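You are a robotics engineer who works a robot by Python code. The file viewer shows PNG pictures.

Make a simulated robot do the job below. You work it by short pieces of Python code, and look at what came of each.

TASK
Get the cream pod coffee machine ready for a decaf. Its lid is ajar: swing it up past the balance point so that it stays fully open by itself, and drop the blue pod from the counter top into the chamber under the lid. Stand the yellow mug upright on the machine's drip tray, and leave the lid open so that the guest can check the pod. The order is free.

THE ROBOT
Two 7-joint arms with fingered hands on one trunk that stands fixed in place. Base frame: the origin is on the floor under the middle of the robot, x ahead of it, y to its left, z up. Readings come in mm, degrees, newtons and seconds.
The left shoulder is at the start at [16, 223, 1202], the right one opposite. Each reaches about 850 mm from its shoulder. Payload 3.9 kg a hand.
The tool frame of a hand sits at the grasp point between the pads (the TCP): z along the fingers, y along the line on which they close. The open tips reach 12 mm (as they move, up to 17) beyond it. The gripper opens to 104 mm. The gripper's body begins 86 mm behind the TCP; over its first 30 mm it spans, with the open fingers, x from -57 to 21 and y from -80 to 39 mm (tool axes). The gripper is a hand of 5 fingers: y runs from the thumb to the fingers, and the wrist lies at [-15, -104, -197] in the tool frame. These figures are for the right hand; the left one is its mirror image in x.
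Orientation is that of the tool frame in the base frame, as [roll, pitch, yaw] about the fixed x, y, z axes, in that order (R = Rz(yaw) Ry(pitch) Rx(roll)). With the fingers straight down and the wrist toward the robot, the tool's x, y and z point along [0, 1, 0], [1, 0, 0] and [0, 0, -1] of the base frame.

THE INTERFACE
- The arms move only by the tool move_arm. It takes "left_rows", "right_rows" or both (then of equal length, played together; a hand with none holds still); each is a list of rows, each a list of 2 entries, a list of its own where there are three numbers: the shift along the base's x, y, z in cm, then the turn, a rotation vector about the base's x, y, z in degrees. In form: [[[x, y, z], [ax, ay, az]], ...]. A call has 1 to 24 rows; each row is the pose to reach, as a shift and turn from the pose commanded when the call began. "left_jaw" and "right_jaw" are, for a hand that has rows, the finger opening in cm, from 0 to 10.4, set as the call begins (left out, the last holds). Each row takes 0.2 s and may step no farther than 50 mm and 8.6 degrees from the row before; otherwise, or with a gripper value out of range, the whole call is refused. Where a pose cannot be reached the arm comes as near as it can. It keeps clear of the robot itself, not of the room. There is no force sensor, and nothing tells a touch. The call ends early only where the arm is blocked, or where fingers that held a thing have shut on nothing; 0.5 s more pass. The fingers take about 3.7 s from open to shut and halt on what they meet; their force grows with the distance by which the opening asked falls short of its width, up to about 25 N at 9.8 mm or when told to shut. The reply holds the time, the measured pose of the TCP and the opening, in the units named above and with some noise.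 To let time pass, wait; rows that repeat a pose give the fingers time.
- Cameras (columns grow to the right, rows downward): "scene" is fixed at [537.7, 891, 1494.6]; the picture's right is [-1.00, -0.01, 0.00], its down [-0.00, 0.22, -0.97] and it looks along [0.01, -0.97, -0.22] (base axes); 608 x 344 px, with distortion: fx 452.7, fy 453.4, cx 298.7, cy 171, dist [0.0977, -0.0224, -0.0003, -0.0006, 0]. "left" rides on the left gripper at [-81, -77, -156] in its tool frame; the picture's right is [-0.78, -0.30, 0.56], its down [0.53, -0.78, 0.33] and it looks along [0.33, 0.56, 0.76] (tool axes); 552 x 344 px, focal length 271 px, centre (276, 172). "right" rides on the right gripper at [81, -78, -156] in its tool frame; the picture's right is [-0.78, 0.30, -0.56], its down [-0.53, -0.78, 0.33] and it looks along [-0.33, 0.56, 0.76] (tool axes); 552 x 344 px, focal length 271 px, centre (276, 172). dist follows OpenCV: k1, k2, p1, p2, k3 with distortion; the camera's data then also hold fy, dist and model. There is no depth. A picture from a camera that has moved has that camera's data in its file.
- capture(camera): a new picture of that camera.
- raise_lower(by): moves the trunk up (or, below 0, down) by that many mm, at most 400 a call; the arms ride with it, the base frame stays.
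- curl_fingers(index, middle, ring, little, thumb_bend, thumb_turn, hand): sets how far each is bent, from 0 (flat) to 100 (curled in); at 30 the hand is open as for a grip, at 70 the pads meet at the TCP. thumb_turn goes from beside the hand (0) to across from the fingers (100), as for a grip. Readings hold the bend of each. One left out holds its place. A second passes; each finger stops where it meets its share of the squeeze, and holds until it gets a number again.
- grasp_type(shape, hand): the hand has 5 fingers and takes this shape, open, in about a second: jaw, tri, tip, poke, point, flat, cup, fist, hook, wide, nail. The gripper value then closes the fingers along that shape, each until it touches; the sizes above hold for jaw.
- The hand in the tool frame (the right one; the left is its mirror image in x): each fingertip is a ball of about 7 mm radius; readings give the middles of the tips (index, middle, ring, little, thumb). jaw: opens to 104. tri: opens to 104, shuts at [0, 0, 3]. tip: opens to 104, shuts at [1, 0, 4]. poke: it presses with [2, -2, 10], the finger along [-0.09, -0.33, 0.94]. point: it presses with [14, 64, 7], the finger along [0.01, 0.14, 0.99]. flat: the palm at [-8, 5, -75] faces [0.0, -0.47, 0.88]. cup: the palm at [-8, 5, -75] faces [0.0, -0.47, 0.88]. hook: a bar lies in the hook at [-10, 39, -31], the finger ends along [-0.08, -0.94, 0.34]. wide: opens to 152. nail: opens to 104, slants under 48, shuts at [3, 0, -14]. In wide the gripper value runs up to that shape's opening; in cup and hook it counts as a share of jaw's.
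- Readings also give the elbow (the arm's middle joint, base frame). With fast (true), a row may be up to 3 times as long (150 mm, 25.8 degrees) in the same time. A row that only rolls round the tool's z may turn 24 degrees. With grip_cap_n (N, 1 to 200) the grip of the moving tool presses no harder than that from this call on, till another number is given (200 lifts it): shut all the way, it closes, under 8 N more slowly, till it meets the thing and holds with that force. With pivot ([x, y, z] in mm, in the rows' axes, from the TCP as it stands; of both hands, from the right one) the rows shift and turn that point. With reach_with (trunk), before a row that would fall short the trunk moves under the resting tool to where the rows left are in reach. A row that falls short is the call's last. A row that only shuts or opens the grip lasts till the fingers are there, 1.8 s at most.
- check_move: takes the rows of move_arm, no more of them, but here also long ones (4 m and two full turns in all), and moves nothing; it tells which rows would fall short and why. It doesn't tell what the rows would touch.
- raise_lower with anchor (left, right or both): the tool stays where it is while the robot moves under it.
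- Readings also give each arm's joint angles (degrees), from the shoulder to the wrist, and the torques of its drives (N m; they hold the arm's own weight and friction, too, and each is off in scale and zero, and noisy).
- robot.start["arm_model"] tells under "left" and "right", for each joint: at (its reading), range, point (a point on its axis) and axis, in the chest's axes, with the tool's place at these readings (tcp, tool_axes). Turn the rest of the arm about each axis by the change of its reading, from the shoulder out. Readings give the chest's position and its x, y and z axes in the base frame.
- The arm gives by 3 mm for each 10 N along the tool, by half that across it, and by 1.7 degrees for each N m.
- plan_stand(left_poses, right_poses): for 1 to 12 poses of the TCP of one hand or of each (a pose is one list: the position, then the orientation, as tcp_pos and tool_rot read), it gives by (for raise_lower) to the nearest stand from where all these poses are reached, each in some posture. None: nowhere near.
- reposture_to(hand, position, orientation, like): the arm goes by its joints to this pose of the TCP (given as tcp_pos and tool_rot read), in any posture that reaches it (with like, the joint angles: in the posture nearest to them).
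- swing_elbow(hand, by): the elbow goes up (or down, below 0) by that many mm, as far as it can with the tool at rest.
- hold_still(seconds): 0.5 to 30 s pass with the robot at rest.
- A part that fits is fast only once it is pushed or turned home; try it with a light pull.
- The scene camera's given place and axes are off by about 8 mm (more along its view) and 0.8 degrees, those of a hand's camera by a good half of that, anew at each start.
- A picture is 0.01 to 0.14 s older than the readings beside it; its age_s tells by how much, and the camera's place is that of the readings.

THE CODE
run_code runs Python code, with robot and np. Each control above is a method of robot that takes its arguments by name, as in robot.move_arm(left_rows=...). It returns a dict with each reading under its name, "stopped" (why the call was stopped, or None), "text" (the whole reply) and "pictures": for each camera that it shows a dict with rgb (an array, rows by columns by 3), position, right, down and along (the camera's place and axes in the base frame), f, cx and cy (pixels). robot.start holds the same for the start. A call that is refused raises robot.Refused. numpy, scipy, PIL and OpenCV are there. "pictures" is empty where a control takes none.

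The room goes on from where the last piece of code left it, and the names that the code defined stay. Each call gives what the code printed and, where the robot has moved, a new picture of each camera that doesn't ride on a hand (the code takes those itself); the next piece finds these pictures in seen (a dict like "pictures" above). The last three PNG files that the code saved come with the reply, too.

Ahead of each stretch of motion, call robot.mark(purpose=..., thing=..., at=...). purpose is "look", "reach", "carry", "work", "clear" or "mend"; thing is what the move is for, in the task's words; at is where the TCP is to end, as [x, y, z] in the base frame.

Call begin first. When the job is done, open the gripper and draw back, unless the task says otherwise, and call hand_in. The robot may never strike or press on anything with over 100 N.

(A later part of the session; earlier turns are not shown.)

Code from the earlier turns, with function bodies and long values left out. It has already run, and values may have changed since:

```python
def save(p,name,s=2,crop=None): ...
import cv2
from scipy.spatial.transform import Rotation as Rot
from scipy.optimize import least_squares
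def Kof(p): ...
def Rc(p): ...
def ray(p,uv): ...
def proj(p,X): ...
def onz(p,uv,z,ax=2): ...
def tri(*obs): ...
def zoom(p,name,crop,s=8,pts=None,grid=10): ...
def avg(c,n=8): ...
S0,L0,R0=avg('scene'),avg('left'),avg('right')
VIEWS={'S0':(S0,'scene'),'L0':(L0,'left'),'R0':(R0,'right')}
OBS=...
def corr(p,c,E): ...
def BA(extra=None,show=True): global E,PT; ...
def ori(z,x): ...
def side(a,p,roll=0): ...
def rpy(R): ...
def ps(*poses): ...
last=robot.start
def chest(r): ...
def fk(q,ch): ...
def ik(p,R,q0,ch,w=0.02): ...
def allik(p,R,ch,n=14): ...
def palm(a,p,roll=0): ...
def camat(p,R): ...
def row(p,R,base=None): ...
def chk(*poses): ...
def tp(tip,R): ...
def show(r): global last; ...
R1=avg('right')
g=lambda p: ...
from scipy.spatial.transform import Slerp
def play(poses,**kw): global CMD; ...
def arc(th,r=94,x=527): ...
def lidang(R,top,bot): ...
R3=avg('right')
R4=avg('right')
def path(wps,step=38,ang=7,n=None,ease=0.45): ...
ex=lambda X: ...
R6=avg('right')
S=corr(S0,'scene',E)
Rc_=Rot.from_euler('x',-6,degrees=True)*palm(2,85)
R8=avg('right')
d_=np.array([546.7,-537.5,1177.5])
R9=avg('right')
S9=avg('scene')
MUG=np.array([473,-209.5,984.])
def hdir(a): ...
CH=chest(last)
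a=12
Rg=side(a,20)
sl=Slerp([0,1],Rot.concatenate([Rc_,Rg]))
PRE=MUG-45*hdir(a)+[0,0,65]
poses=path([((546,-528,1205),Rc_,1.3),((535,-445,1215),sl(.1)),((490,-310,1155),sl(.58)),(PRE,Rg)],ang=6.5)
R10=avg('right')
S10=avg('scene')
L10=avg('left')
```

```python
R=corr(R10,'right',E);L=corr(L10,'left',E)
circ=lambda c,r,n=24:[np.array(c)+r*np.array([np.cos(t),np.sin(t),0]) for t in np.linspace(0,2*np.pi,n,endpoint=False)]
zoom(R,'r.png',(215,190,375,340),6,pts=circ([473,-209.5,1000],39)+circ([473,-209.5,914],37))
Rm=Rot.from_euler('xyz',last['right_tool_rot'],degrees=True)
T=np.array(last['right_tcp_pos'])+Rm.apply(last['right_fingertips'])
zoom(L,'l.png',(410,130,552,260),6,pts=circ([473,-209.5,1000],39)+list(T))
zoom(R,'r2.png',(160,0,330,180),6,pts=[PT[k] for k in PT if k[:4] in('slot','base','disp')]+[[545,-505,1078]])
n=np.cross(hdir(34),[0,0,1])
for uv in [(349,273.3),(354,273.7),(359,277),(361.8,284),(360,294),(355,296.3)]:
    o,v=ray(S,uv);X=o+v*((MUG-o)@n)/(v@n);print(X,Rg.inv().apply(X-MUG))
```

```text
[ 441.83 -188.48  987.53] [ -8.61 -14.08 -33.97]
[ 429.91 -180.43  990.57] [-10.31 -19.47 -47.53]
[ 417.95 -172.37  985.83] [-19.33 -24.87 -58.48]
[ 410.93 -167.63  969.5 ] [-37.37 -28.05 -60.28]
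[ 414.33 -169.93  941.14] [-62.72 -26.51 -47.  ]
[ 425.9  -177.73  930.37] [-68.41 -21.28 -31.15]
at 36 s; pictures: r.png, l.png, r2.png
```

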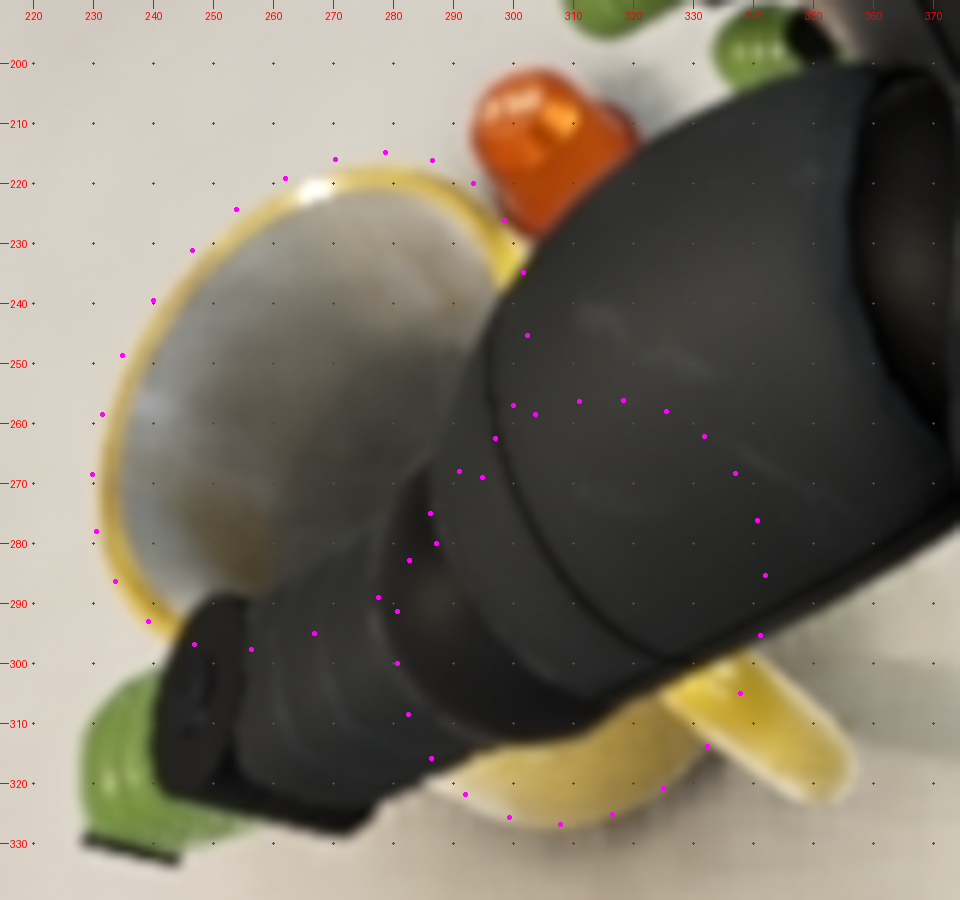

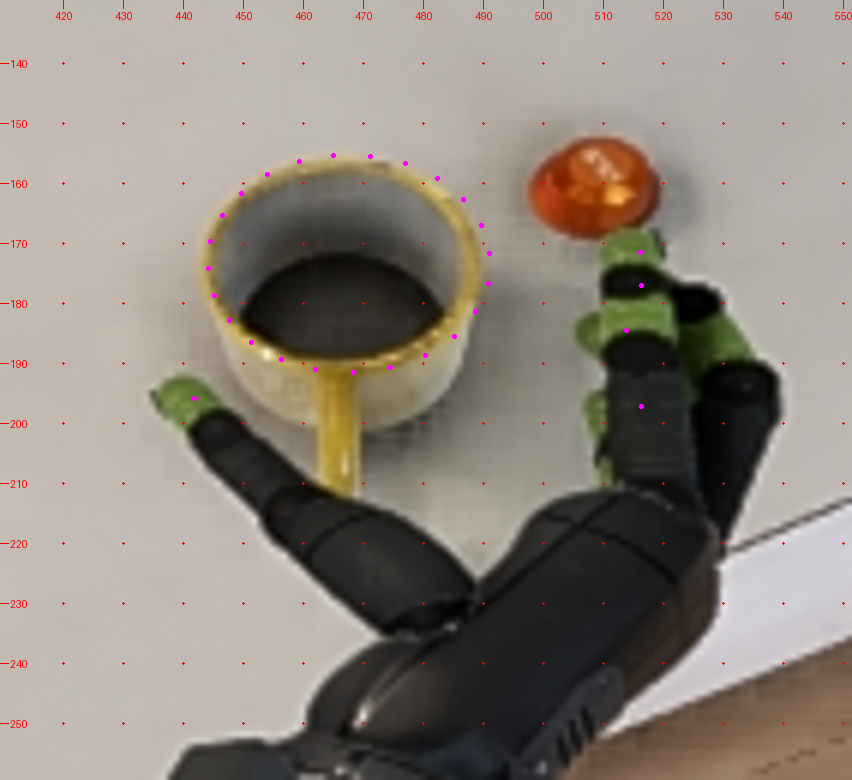

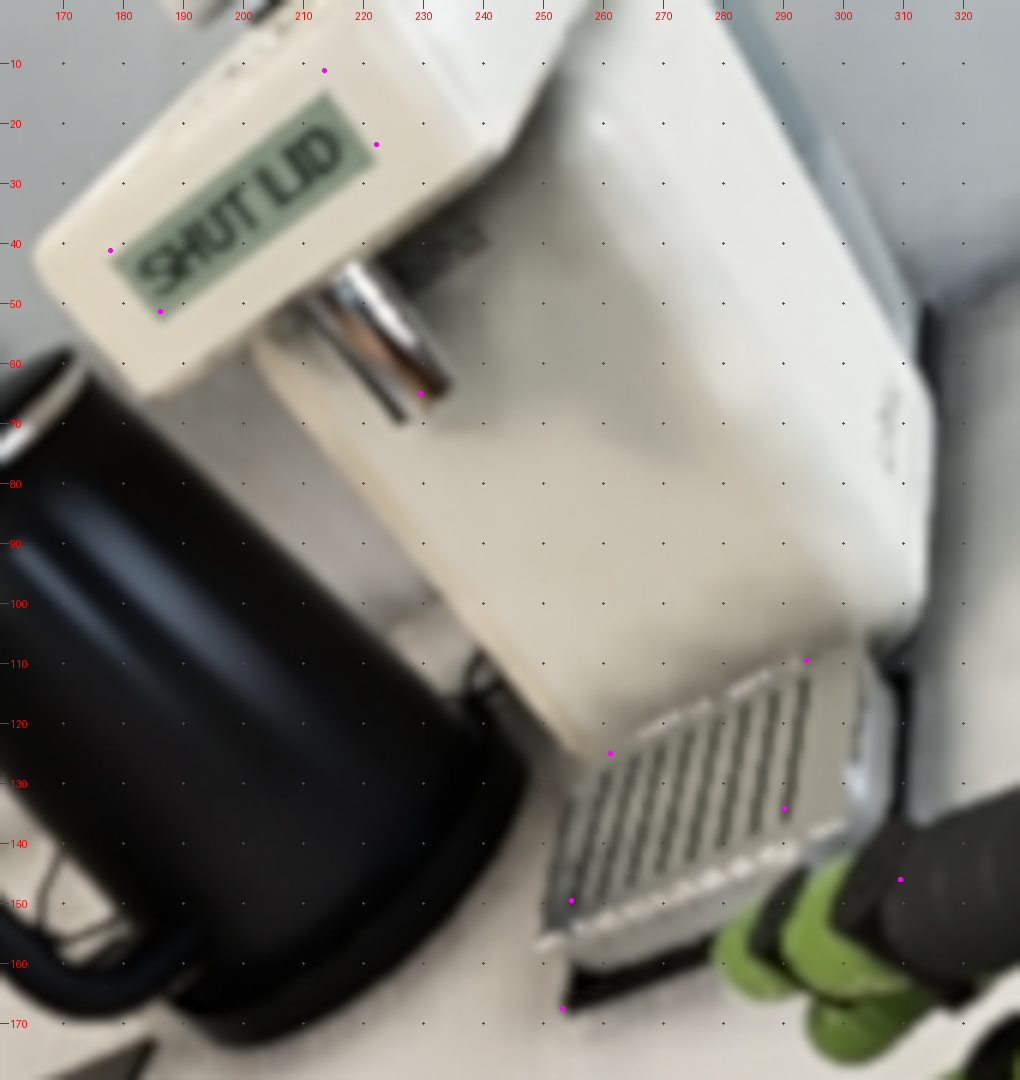

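```python
G=np.array([474,-208,987.5])
poses=path([(G-8*hdir(a)+[0,0,22],Rg),(G,Rg)],n=7,ease=.4)
robot.mark(purpose='reach',thing='yellow mug',at=G.tolist())
play(poses,right_jaw=10.4)
R11=avg('right');S11=avg('scene');L11=avg('left')
save(R11,'r.png',2);zoom(L11,'l.png',(410,120,552,260),6);zoom(S11,'s.png',(300,230,420,320),8)
```

```text
rows 7 max 15.0 0.0
err [-0.2 -0.5 -0.7] [-0.2   0.04 -0.16]
{'stopped': None, 'time_s': 37.5, 'right_tcp_pos': [473.8, -208.5, 986.8], 'right_tool_rot': [179.4, -70.0, -11.6], 'right_finger_gap': 98.0, 'right_shape': 'jaw', 'right_bend': [30.0, 30.0, 30.0, 31.0, 34.0, 97.0], 'right_fingertips': [[5.8, 58.6, 2.9], [-11.5, 58.6, 4.3], [-27.9, 58.4, -0.3], [-44.0, 57.6, -18.9], [0.0, -59.9, 1.4]], 'right_joint angles': [14.2, 3.2, -34.2, 115.7, -65.3, -99.3, 134.5], 'right_joint torques': [8.99, -2.08, 0.02, 6.22, -0.99, 0.55, -0.11], 'right_elbow': [104.2, -230.7, 889.2], "right joints allow a turn about the tool's z of": [30.0, -360.0], 'chest position': [-23.4, -0.3, 1203.1]}
at 37 s; pictures: scene, r.png, l.png, s.png
```

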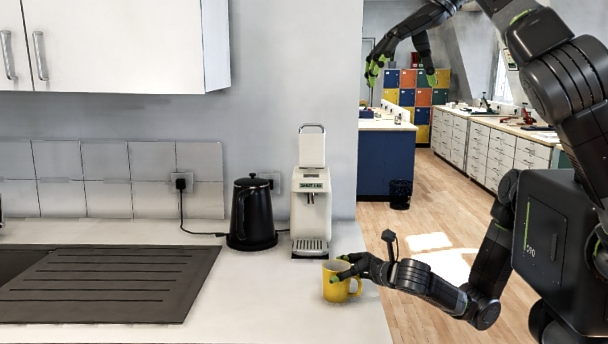

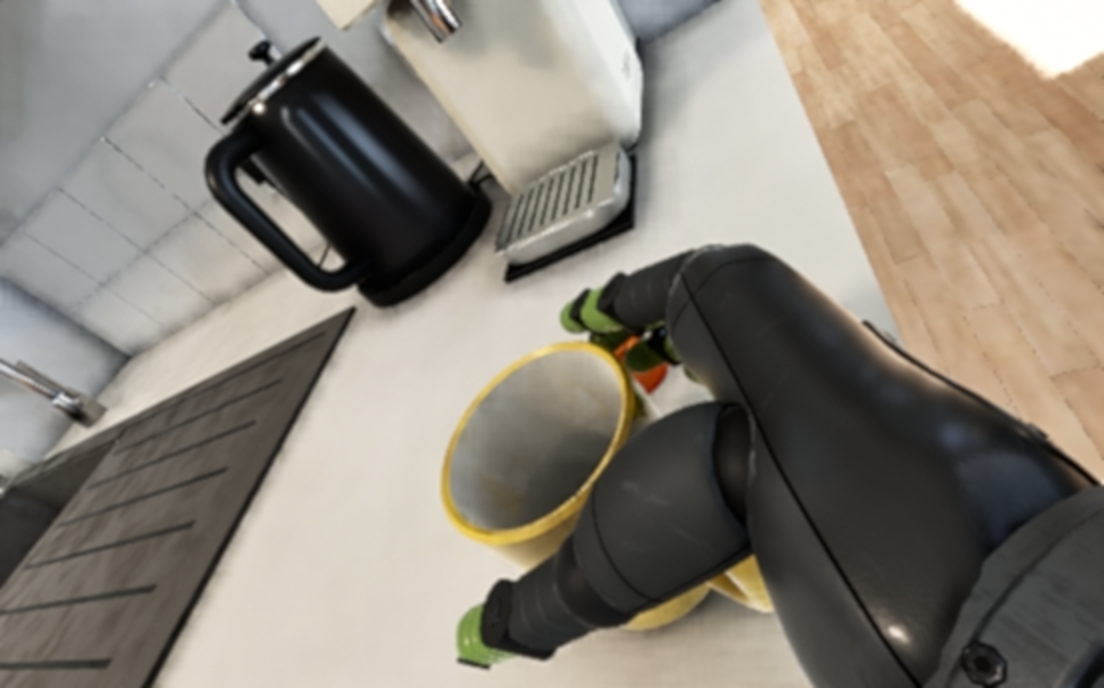

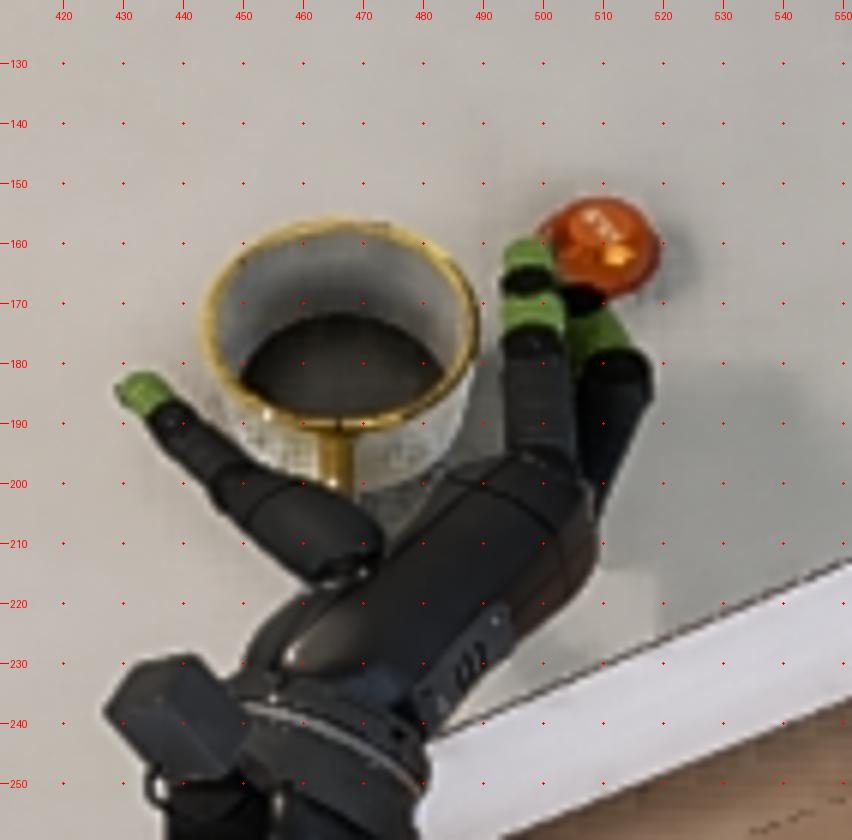

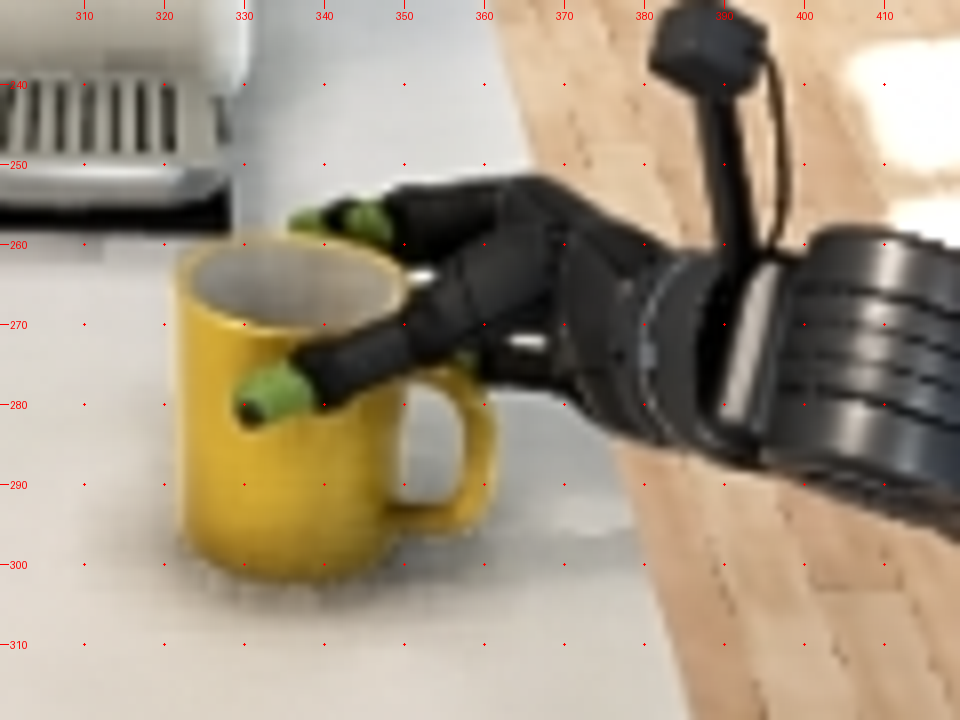

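```python
G=np.array([474,-209.5,985.5])
robot.mark(purpose='reach',thing='yellow mug',at=G.tolist())
play([(G,Rg)]*5,right_jaw=6.3)
R12=avg('right');S12=avg('scene');L12=avg('left')
save(R12,'r.png',2);zoom(L12,'l.png',(410,120,552,260),6);zoom(S12,'s.png',(300,230,420,320),8)
```

```text
err [0.6 0.2 0.4] [-0.15  0.13 -0.07]
{'stopped': None, 'time_s': 38.9, 'right_tcp_pos': [474.6, -209.3, 985.9], 'right_tool_rot': [179.5, -69.9, -11.6], 'right_finger_gap': 66.4, 'right_shape': 'jaw', 'right_bend': [41.0, 41.0, 42.0, 45.0, 48.0, 99.0], 'right_fingertips': [[4.7, 44.7, 4.0], [-10.7, 45.0, 4.1], [-27.8, 43.5, -0.1], [-41.4, 40.4, -12.3], [1.2, -39.0, 2.5]], 'right_joint angles': [14.0, 3.4, -34.0, 115.6, -65.2, -99.0, 134.7], 'right_joint torques': [8.89, -1.58, 0.24, 6.1, -1.05, 0.61, -0.03], 'right_elbow': [104.6, -228.9, 885.7], "right joints allow a turn about the tool's z of": [30.0, -360.0], 'chest position': [-23.3, -0.4, 1203.1]}
at 39 s; pictures: scene, r.png, l.png, s.png
```

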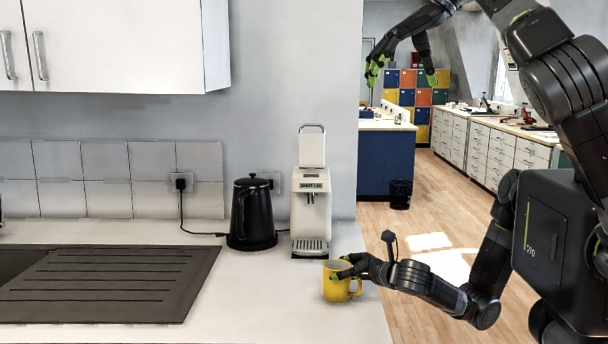

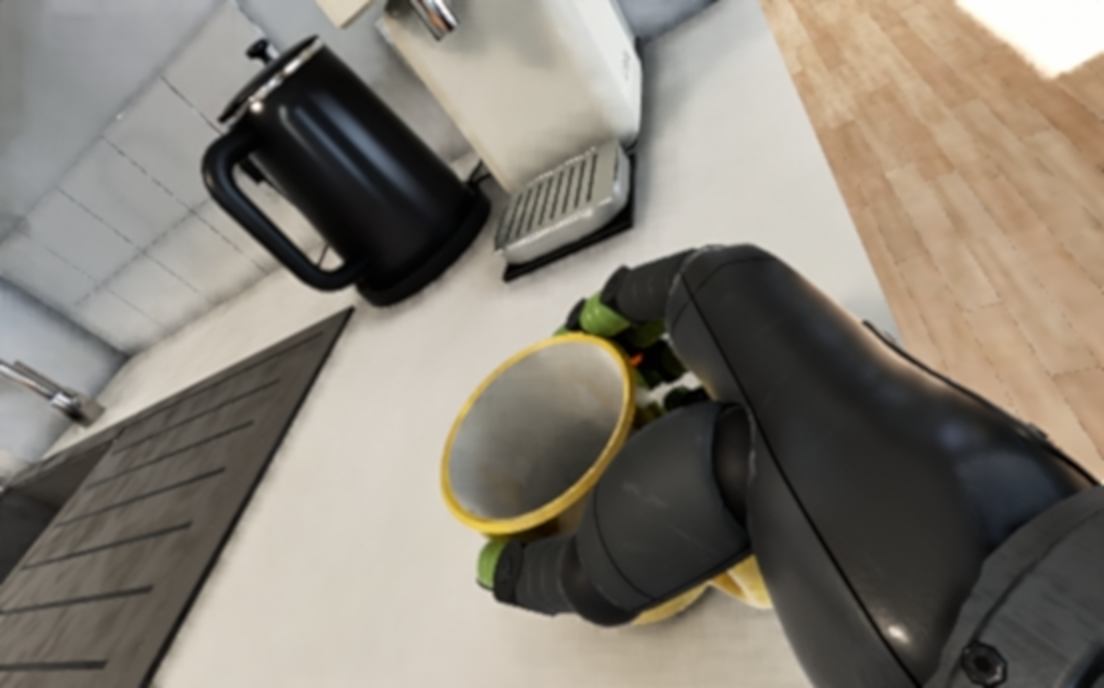

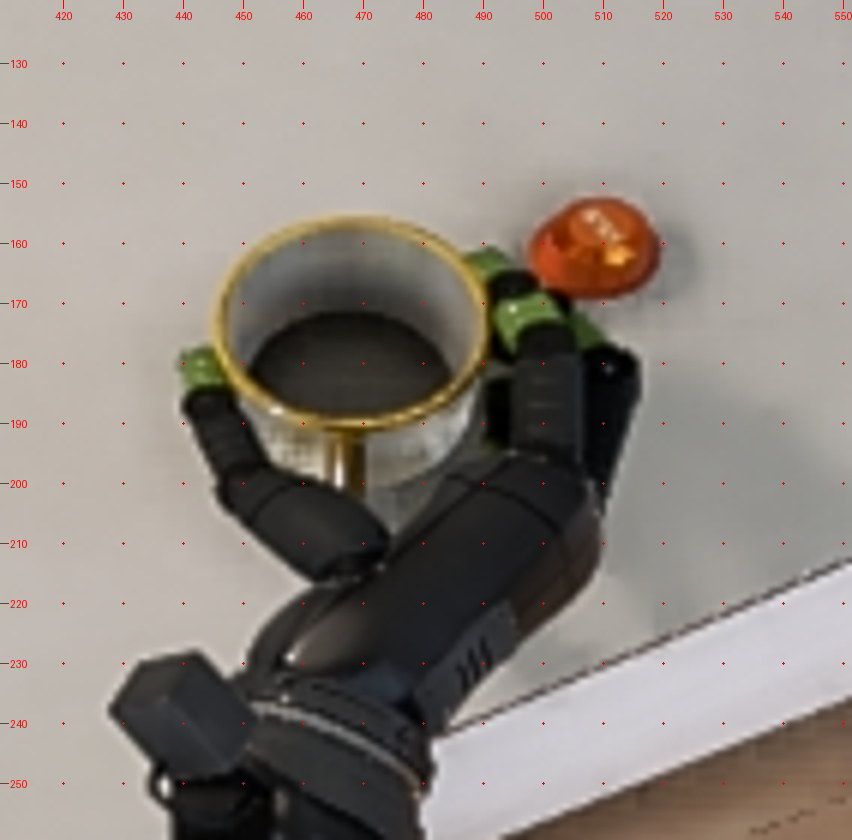

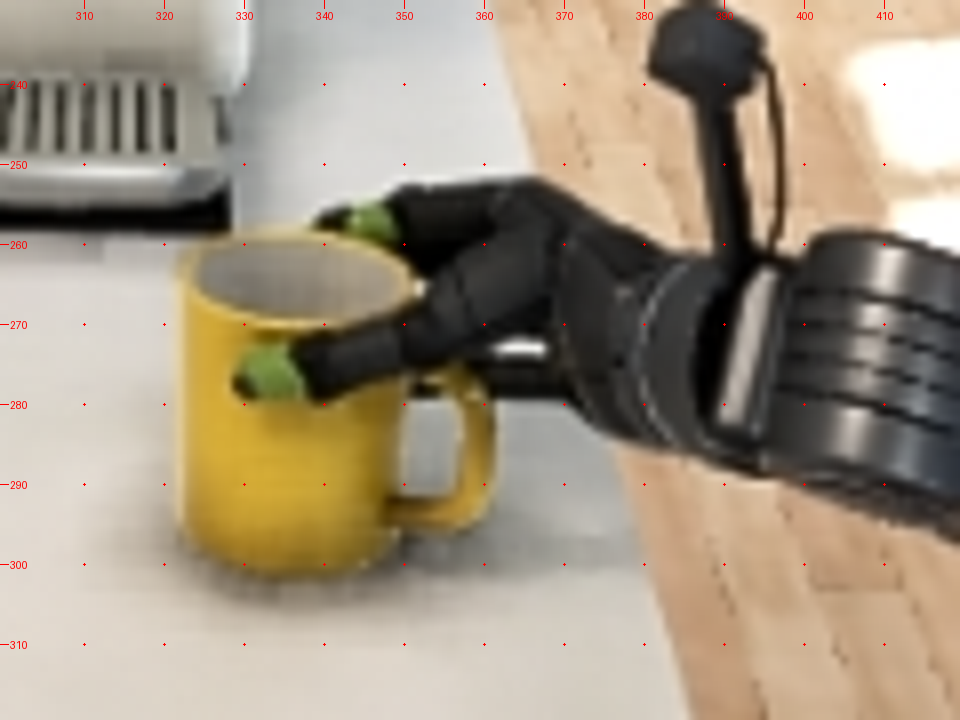

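```python
Rt=side(52,20)
poses=path([((480,-214,1030),side(13,20),2.6),((515,-290,1044),side(27,20)),((542,-400,1038),side(46,20)),((547,-478,1031),Rt)],step=26,ang=5)
print(chk(*poses))
robot.mark(purpose='carry',thing='yellow mug',at=[548,-495,1013])
play(poses,right_jaw=5.7)
R13=avg('right');S13=avg('scene');L13=avg('left')
save(R13,'r.png',2);zoom(S13,'s.png',(270,170,370,270),9)
```

```text
rows 15 max 31.9 4.3
every row is in reach
right fingertips at the last pose, as now bent (base frame): [[515.0, -510.0, 1034.0], [511.0, -506.0, 1019.0], [506.0, -498.0, 1005.0], [499.0, -483.0, 996.0], [580.0, -456.0, 1031.0]]
err [ 1.4 -1.7 -1.7] [ 0.25 -0.16  0.15]
{'stopped': None, 'time_s': 42.4, 'right_tcp_pos': [548.4, -479.7, 1029.3], 'right_tool_rot': [-179.2, -69.9, -52.6], 'right_finger_gap': 66.4, 'right_shape': 'jaw', 'right_bend': [41.0, 41.0, 42.0, 45.0, 49.0, 99.0], 'right_fingertips': [[4.7, 44.7, 4.0], [-10.7, 45.0, 4.1], [-27.8, 43.5, -0.1], [-42.0, 41.9, -12.1], [-0.3, -39.9, 3.5]], 'right_joint angles': [40.1, 10.3, -5.8, 79.6, -64.7, -101.4, 142.2], 'right_joint torques': [17.13, 3.9, -0.21, 6.76, -1.57, 0.87, 0.1], 'right_elbow': [235.4, -280.7, 963.7], "right joints allow a turn about the tool's z of": [80.0, -360.0], 'chest position': [-22.2, -0.7, 1203.3]}
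at 42 s; pictures: scene, r.png, s.png
```

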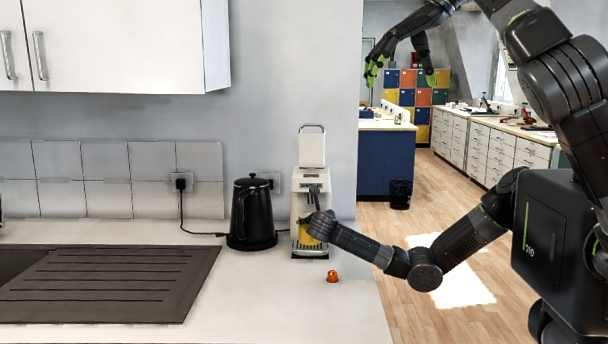

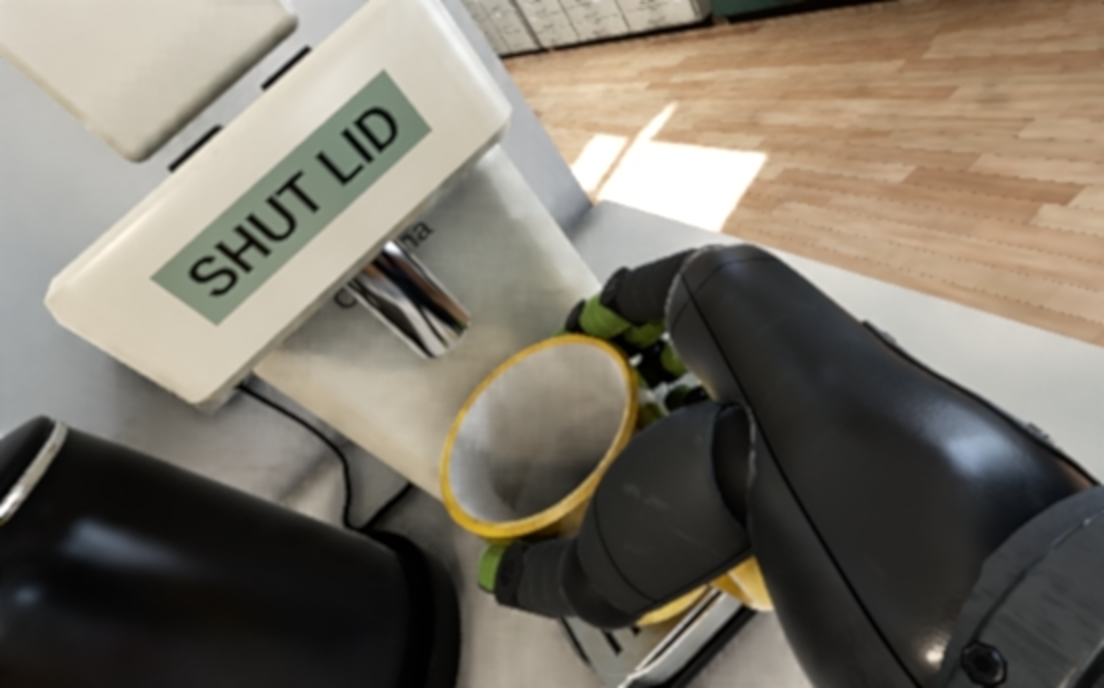

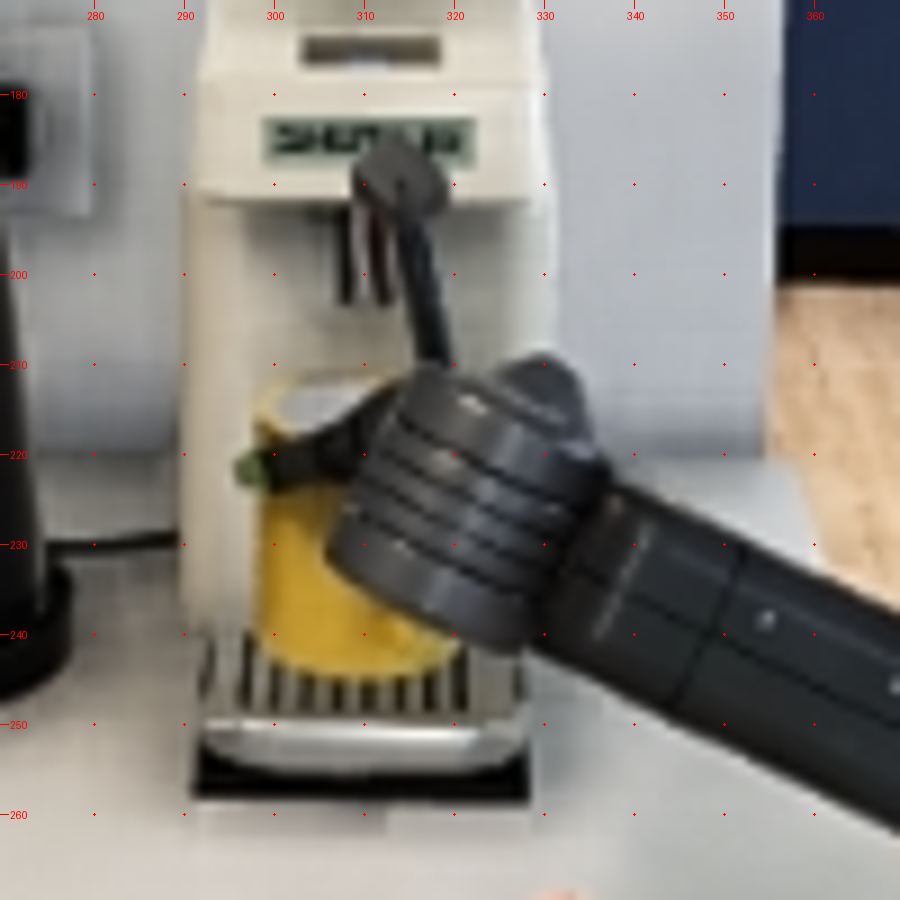

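```python
VIEWS.update(R8=(R8,'right'),R10=(R10,'right'),R13=(R13,'right'),R6=(R6,'right'))
for v,d in {'R8':{'chFL':(224,191.3),'chFR':(199.3,251),'chBR':(253.8,279),'slotFR':(69,268.3),'slotFL':(109,211.2)},
 'R10':{'dispTL':(177.8,43),'dispTR':(214,14.3),'dispBR':(222.3,25.7),'dispBL':(186,53.3),'slotFR':(290.5,136.2),'slotBR':(293.8,112),'slotFL':(254.5,151.7),'slotBL':(260.8,127.3)},
 'R13':{'dispTL':(74.5,138),'dispTR':(192,34),'dispBR':(216,64.5),'dispBL':(108,162)},
 'R6':{'podtop':(275.5,220),'sinkc':(194,94.5),'g1':(300.5,107.5)}}.items():
    for k,uv in d.items(): OBS[k][v]=uv
BA(ex,False)
for k in PT:
    if k[:4] in('slot','base','disp','podb','mugr','corn'): print(k,PT[k])
S=corr(S0,'scene',E)
def rimfit(Rv,c0,fixr=None):
    R=corr(Rv,'right',E);hsv=cv2.cvtColor(Rv['rgb'],cv2.COLOR_RGB2HSV).astype(float)
    from scipy.ndimage import map_coordinates
    c=proj(R,c0)[0];pts=[]
    for e in proj(R,circ(c0,36,60)):
        t=np.linspace(.8,1.2,61);uv=c+t[:,None]*(e-c)
        rgb=Rv['rgb'].astype(float);y=map_coordinates(rgb[...,0]-rgb[...,2],[uv[:,1],uv[:,0]],order=1)
        if y.max()>80:
            w=np.clip(y-.7*y.max(),0,None);pts.append(w@uv/w.sum())
    rays=[ray(R,p) for p in pts]
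    def f(x):
        n=np.array([x[3],x[4],1]);return [np.linalg.norm(o+v*((x[:3]-o)@n)/(v@n)-x[:3])-36.3 for o,v in rays]
    s=least_squares(f,np.r_[c0,0,0],loss='soft_l1',f_scale=.3);print(len(pts),s.x[:3],np.degrees(s.x[3:]),np.std(s.fun))
rimfit(R11,np.array([472.5,-208.5,999]));rimfit(R12,np.array([472.5,-212,999]));rimfit(R13,np.array([545,-480,1042.]))
R=corr(R13,'right',E);print('spout',tri((S,(310.3,202.5)),(R,(223.5,167.5)),(corr(R1,'right',E),(150,226))))
R=corr(R1,'right',E);print([onz(R,uv,940) for uv in [(131,305),(134,305),(45,305)]])
```

```text
{'scene': array([ 0.69, -1.01, -3.22,  0.29, -1.28, -0.63]), 'left': array([-1.07,  2.61, -6.22, -0.08,  0.36, -0.26]), 'right': array([ 2.01, -1.28, -0.93,  0.26, -0.25,  0.03])}
mugrim [ 473.33 -207.7  1000.62]
baseFL [ 606.83 -444.67  914.36]
baseFR [ 486.92 -445.7   913.9 ]
dispTL [ 582.71 -487.9  1149.14]
dispBR [ 508.43 -487.78 1131.74]
cornerC [357.85   3.64 913.67]
dispTR [ 508.4  -487.72 1149.23]
dispBL [ 582.84 -487.88 1131.65]
slotFR [ 509.98 -459.71  941.16]
slotBR [ 509.35 -530.19  942.23]
slotFL [ 587.6  -459.67  940.36]
slotBL [ 587.29 -531.53  941.26]
podbase [ 758.03 -152.48  913.68]
58 [ 472.63 -207.19 1000.78] [0.21 0.37] 0.8514315846772309
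60 [ 471.56 -211.99 1001.07] [-0.52 -0.07] 0.17567775261407745
59 [ 545.61 -475.68 1046.44] [-0.97  1.16] 0.20640788964414827
spout (array([ 545.08, -502.93, 1077.51]), [array([0.2, 0.5]), array([ 0.2, -0.7]), array([ 0.8, -1.3])])
[array([ 538.36, -546.89,  940.  ]), array([ 538.36, -551.14,  940.  ]), array([ 538.43, -447.36,  940.  ])]
at 42 s; pictures: none, as the robot has not moved
```

```python
PL=np.array([546.5,-495,1013.5])
robot.mark(purpose='carry',thing='yellow mug',at=PL.tolist())
play([(np.array(p,float),Rt) for p in [(547,-484,1029.5),(546.7,-491,1026),(546.5,-494.5,1021),(546.5,-495,1017),(546.5,-495,1014.8),PL]])
R14=avg('right');S14=avg('scene')
rimfit(R14,np.array([545,-495,1029.]))
save(R14,'r.png',2);zoom(S14,'s.png',(270,170,370,270),9)
```

```text
err [ 2.1 -0.9  0.2] [ 0.18 -0.07  0.27]
{'stopped': None, 'time_s': 43.9, 'right_tcp_pos': [548.6, -495.9, 1013.7], 'right_tool_rot': [-179.5, -69.9, -52.2], 'right_finger_gap': 66.4, 'right_shape': 'jaw', 'right_bend': [41.0, 41.0, 42.0, 45.0, 49.0, 99.0], 'right_fingertips': [[6.3, 45.0, 3.8], [-10.7, 45.0, 4.1], [-27.8, 43.5, -0.1], [-42.0, 41.9, -12.1], [-0.3, -39.9, 3.5]], 'right_joint angles': [38.9, 11.4, -4.4, 77.6, -63.6, -98.7, 144.5], 'right_joint torques': [15.51, 3.86, -0.01, 6.0, -1.02, 0.33, 0.03], 'right_elbow': [227.8, -284.8, 960.6], "right joints allow a turn about the tool's z of": [230.0, -360.0], 'chest position': [-22.5, -0.4, 1203.3]}
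60 [ 545.89 -493.14 1030.53] [-0.4   1.04] 0.16722772216571916
at 44 s; pictures: scene, r.png, s.png
```

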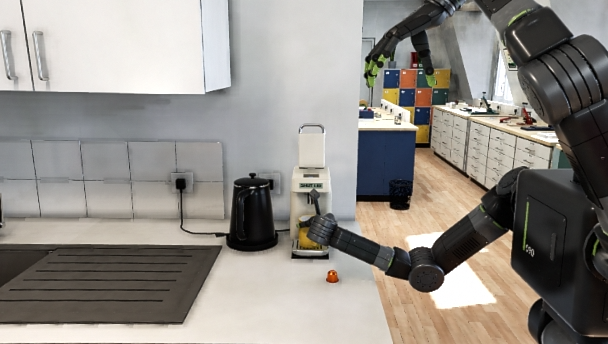

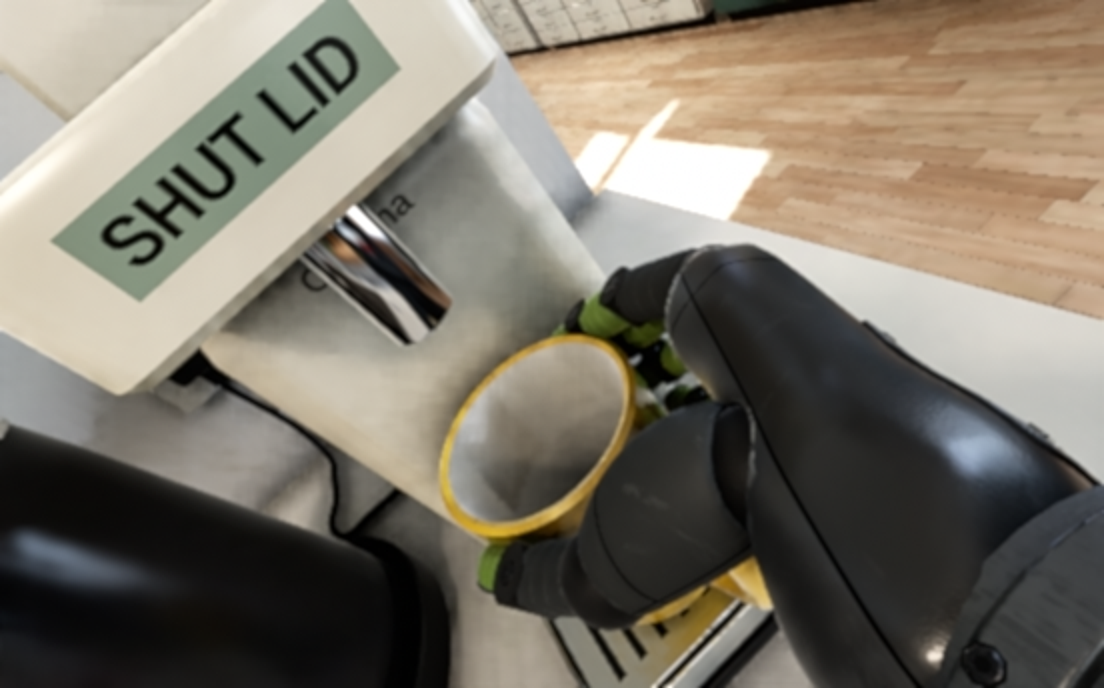

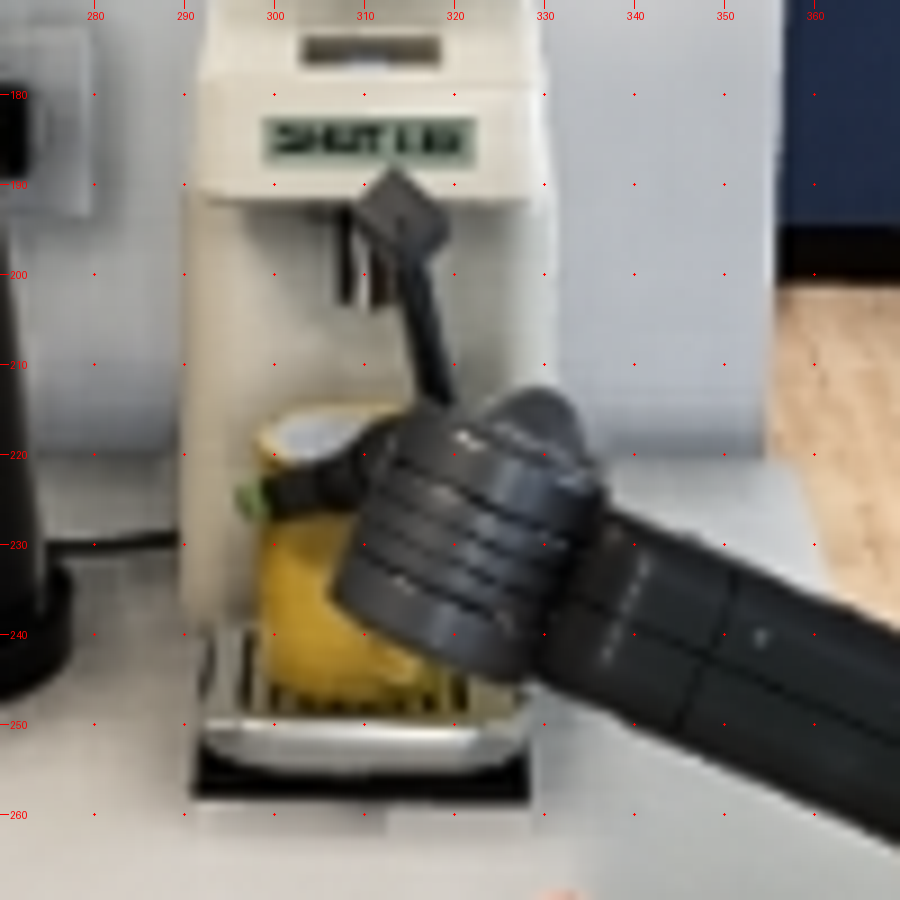

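```python
END=np.array([462,-375,1085.])
robot.mark(purpose='clear',thing='yellow mug',at=END.tolist())
play([(PL,Rt)]*3,right_jaw=9.3)
assert last['right_finger_gap']>84
poses=path([(PL-35*hdir(52)+[0,0,13],Rt,2.2),(PL-80*hdir(52)+[0,0,36],Rt),(END,side(44,18))],step=26)
print(chk(*poses))
play(poses)
R15=avg('right');S15=avg('scene');L15=avg('left')
save(R15,'r.png',2);zoom(S15,'s.png',(215,110,400,300),6);save(L15,'l.png',2)
```

```text
err [0.5 0.5 0.4] [ 0.25 -0.16  0.25]
{'stopped': None, 'time_s': 46.4, 'right_tcp_pos': [547.0, -494.5, 1013.9], 'right_tool_rot': [-179.2, -69.9, -52.5], 'right_finger_gap': 94.6, 'right_shape': 'jaw', 'right_bend': [34.0, 34.0, 34.0, 38.0, 33.0, 97.0], 'right_fingertips': [[6.4, 53.0, 3.0], [-10.2, 53.6, 3.9], [-27.2, 54.4, 0.0], [-41.5, 50.7, -15.2], [-0.1, -54.7, 3.5]], 'right_joint angles': [38.7, 11.3, -4.4, 78.1, -63.6, -99.0, 144.3], 'right_joint torques': [15.41, 3.49, -0.03, 6.38, -1.19, 0.35, -0.1], 'right_elbow': [228.5, -283.2, 960.4], "right joints allow a turn about the tool's z of": [230.0, -360.0], 'chest position': [-22.6, -0.3, 1203.3]}
rows 9 max 26.1 2.7
every row is in reach
right fingertips at the last pose, as now bent (base frame): [[429.0, -417.0, 1089.0], [425.0, -414.0, 1073.0], [418.0, -408.0, 1058.0], [408.0, -392.0, 1050.0], [502.0, -337.0, 1084.0]]
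err [-1.1  0.4 -0.4] [0.28 0.15 0.29]
{'stopped': None, 'time_s': 48.9, 'right_tcp_pos': [460.9, -374.6, 1084.6], 'right_tool_rot': [-179.7, -71.7, -44.0], 'right_finger_gap': 94.4, 'right_shape': 'jaw', 'right_bend': [34.0, 34.0, 34.0, 38.0, 33.0, 97.0], 'right_fingertips': [[6.5, 54.7, 4.0], [-10.2, 53.6, 3.9], [-27.2, 54.4, 0.0], [-41.5, 50.7, -15.2], [-0.1, -54.7, 3.5]], 'right_joint angles': [29.7, 4.4, -14.2, 111.5, -74.8, -110.3, 123.3], 'right_joint torques': [11.98, 0.76, 0.1, 4.83, -0.78, 0.93, -0.08], 'right_elbow': [190.6, -241.8, 925.7], "right joints allow a turn about the tool's z of": [80.0, -360.0], 'chest position': [-22.4, -1.0, 1203.0]}
at 49 s; pictures: scene, r.png, s.png, l.png
```

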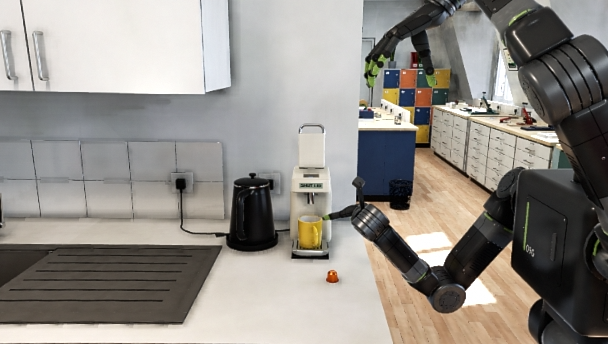

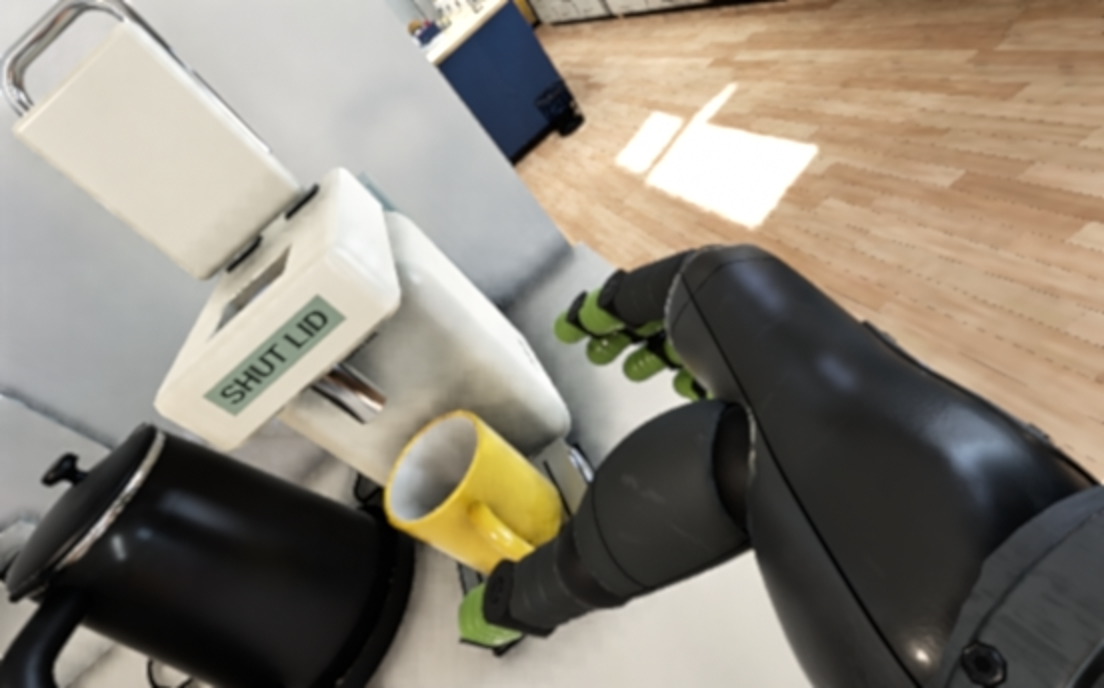

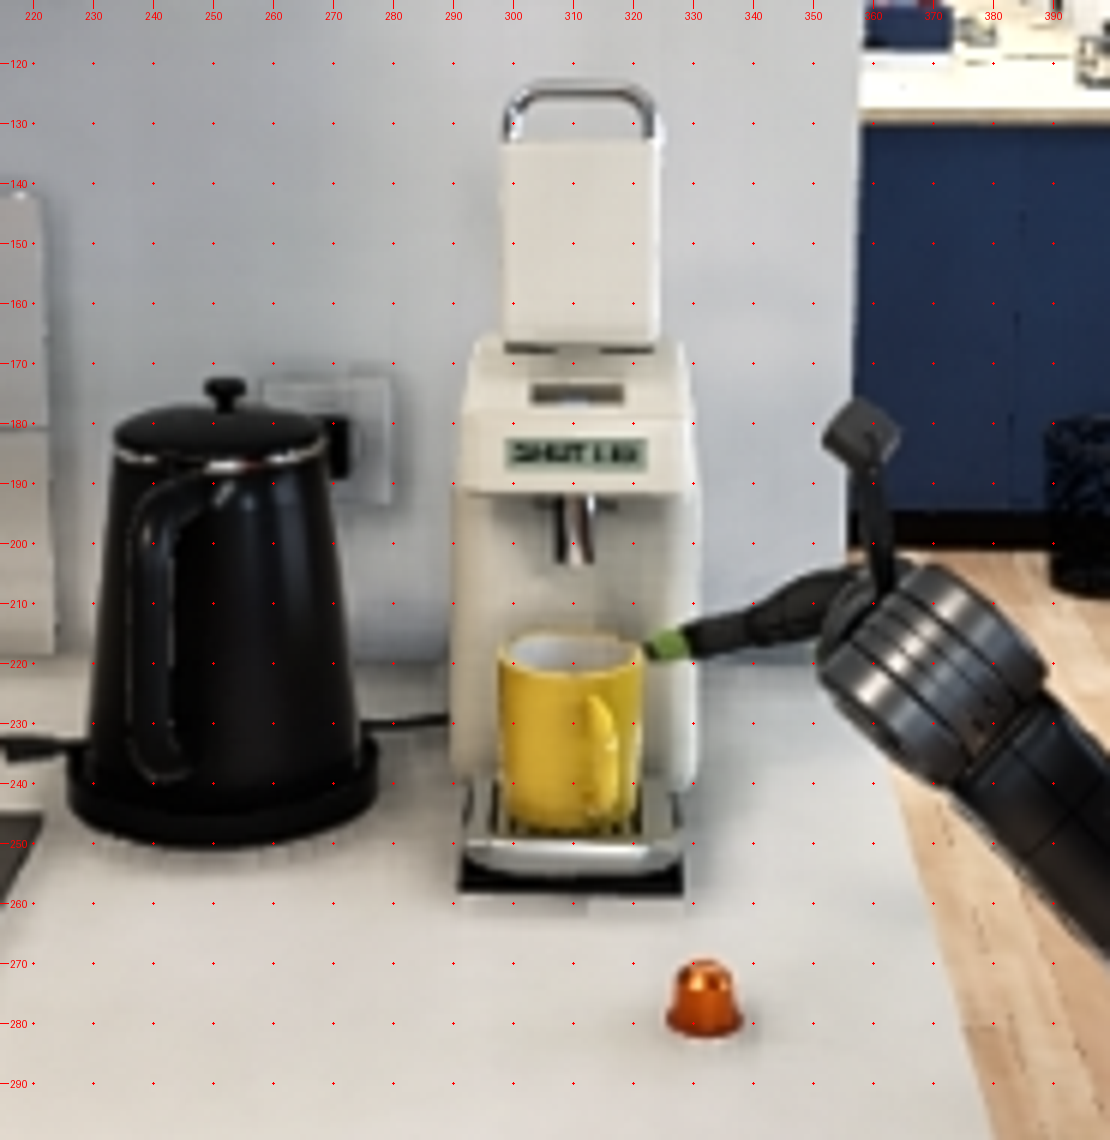

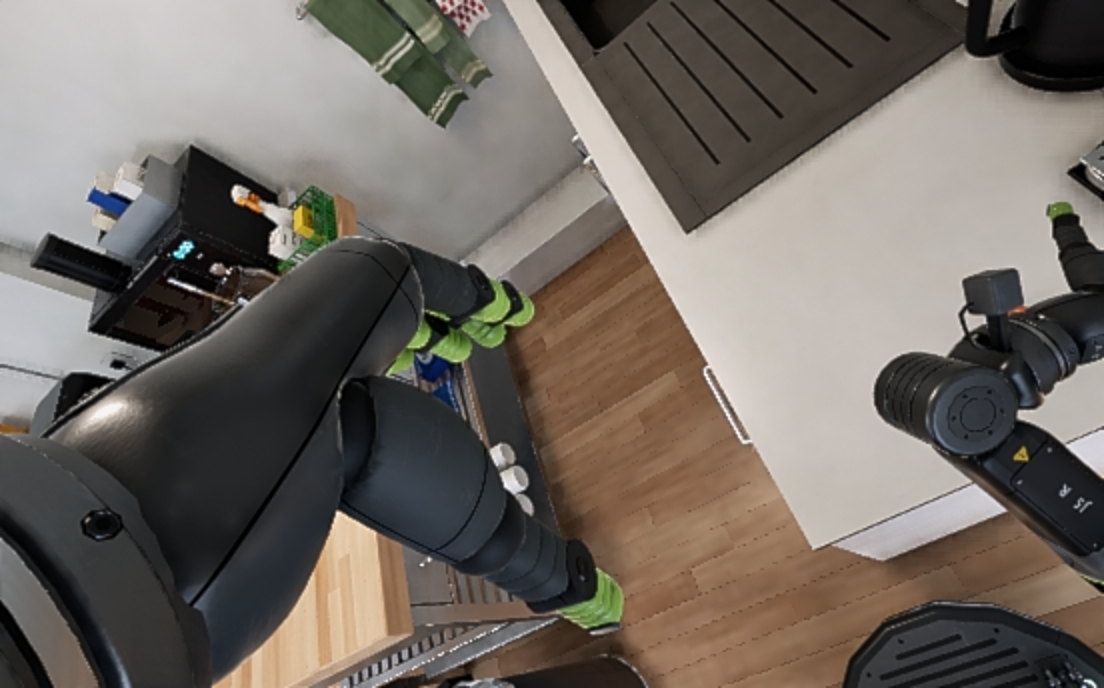

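```python
R=corr(R15,'right',E)
print('lid now',tri((R,(6.5,64)),(S,(298,133.3))),tri((R,(100,139.5)),(S,(298.5,166.3))))
lidang(corr(R3,'right',E),(261,104),(192,190));lidang(corr(R4,'right',E),(260,105.3),(189.3,191.3))
print('orange',onz(S,(331.8,270.8),941),onz(corr(L0,'left',E),(508,157.5),941))
print(cv2.phaseCorrelate(g(S0)[179:206,285:337],g(S15)[179:206,285:337]))
zoom(R,'r.png',(170,180,310,320),6,pts=circ([547,-495,1028.5],37)+circ([547,-495,941.5],33))
```

```text
lid now (array([ 589.93, -622.32, 1286.14]), [array([0.3, 0.9]), array([ 0.2, -0.2])]) (array([ 587.81, -605.54, 1174.97]), [array([-0.3, -0.4]), array([-0. ,  0.2])])
[ 588.   -614.49 1281.71] [ 588.   -606.27 1179.09] 94.57967376719341
[ 588.   -614.13 1280.99] [ 588.   -604.37 1178.68] 95.44988337518375
orange [ 481.56 -299.74  941.  ] [ 479.93 -300.56  941.  ]
((0.11870431533411718, 0.5404851904751347), 0.889011247985484)
at 49 s; pictures: r.png
```

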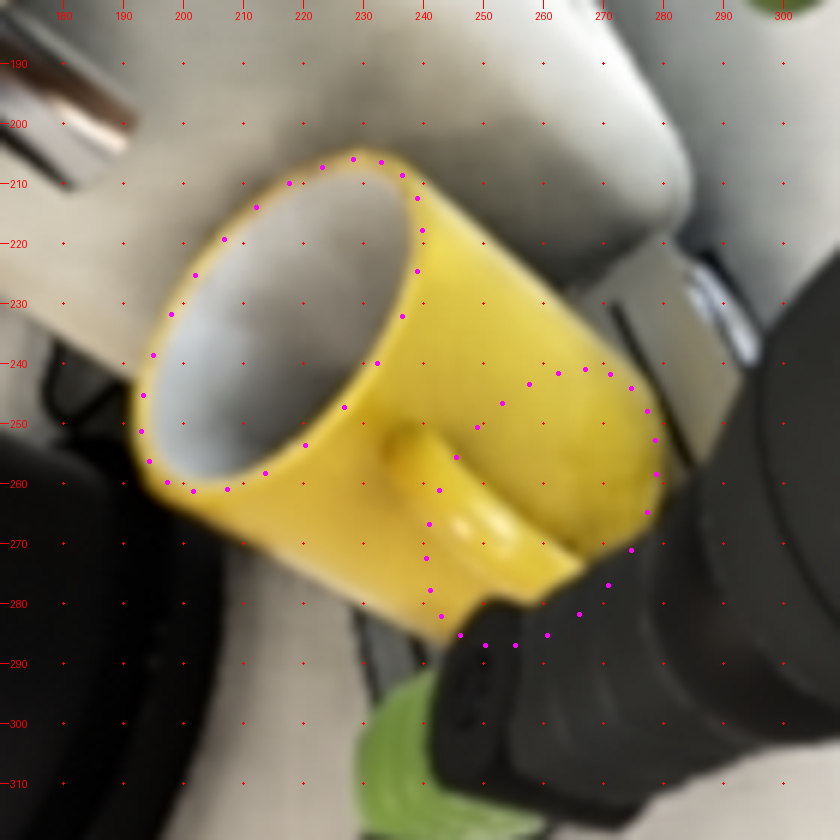

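Request:
hand_in()

```text
Handed in.
```

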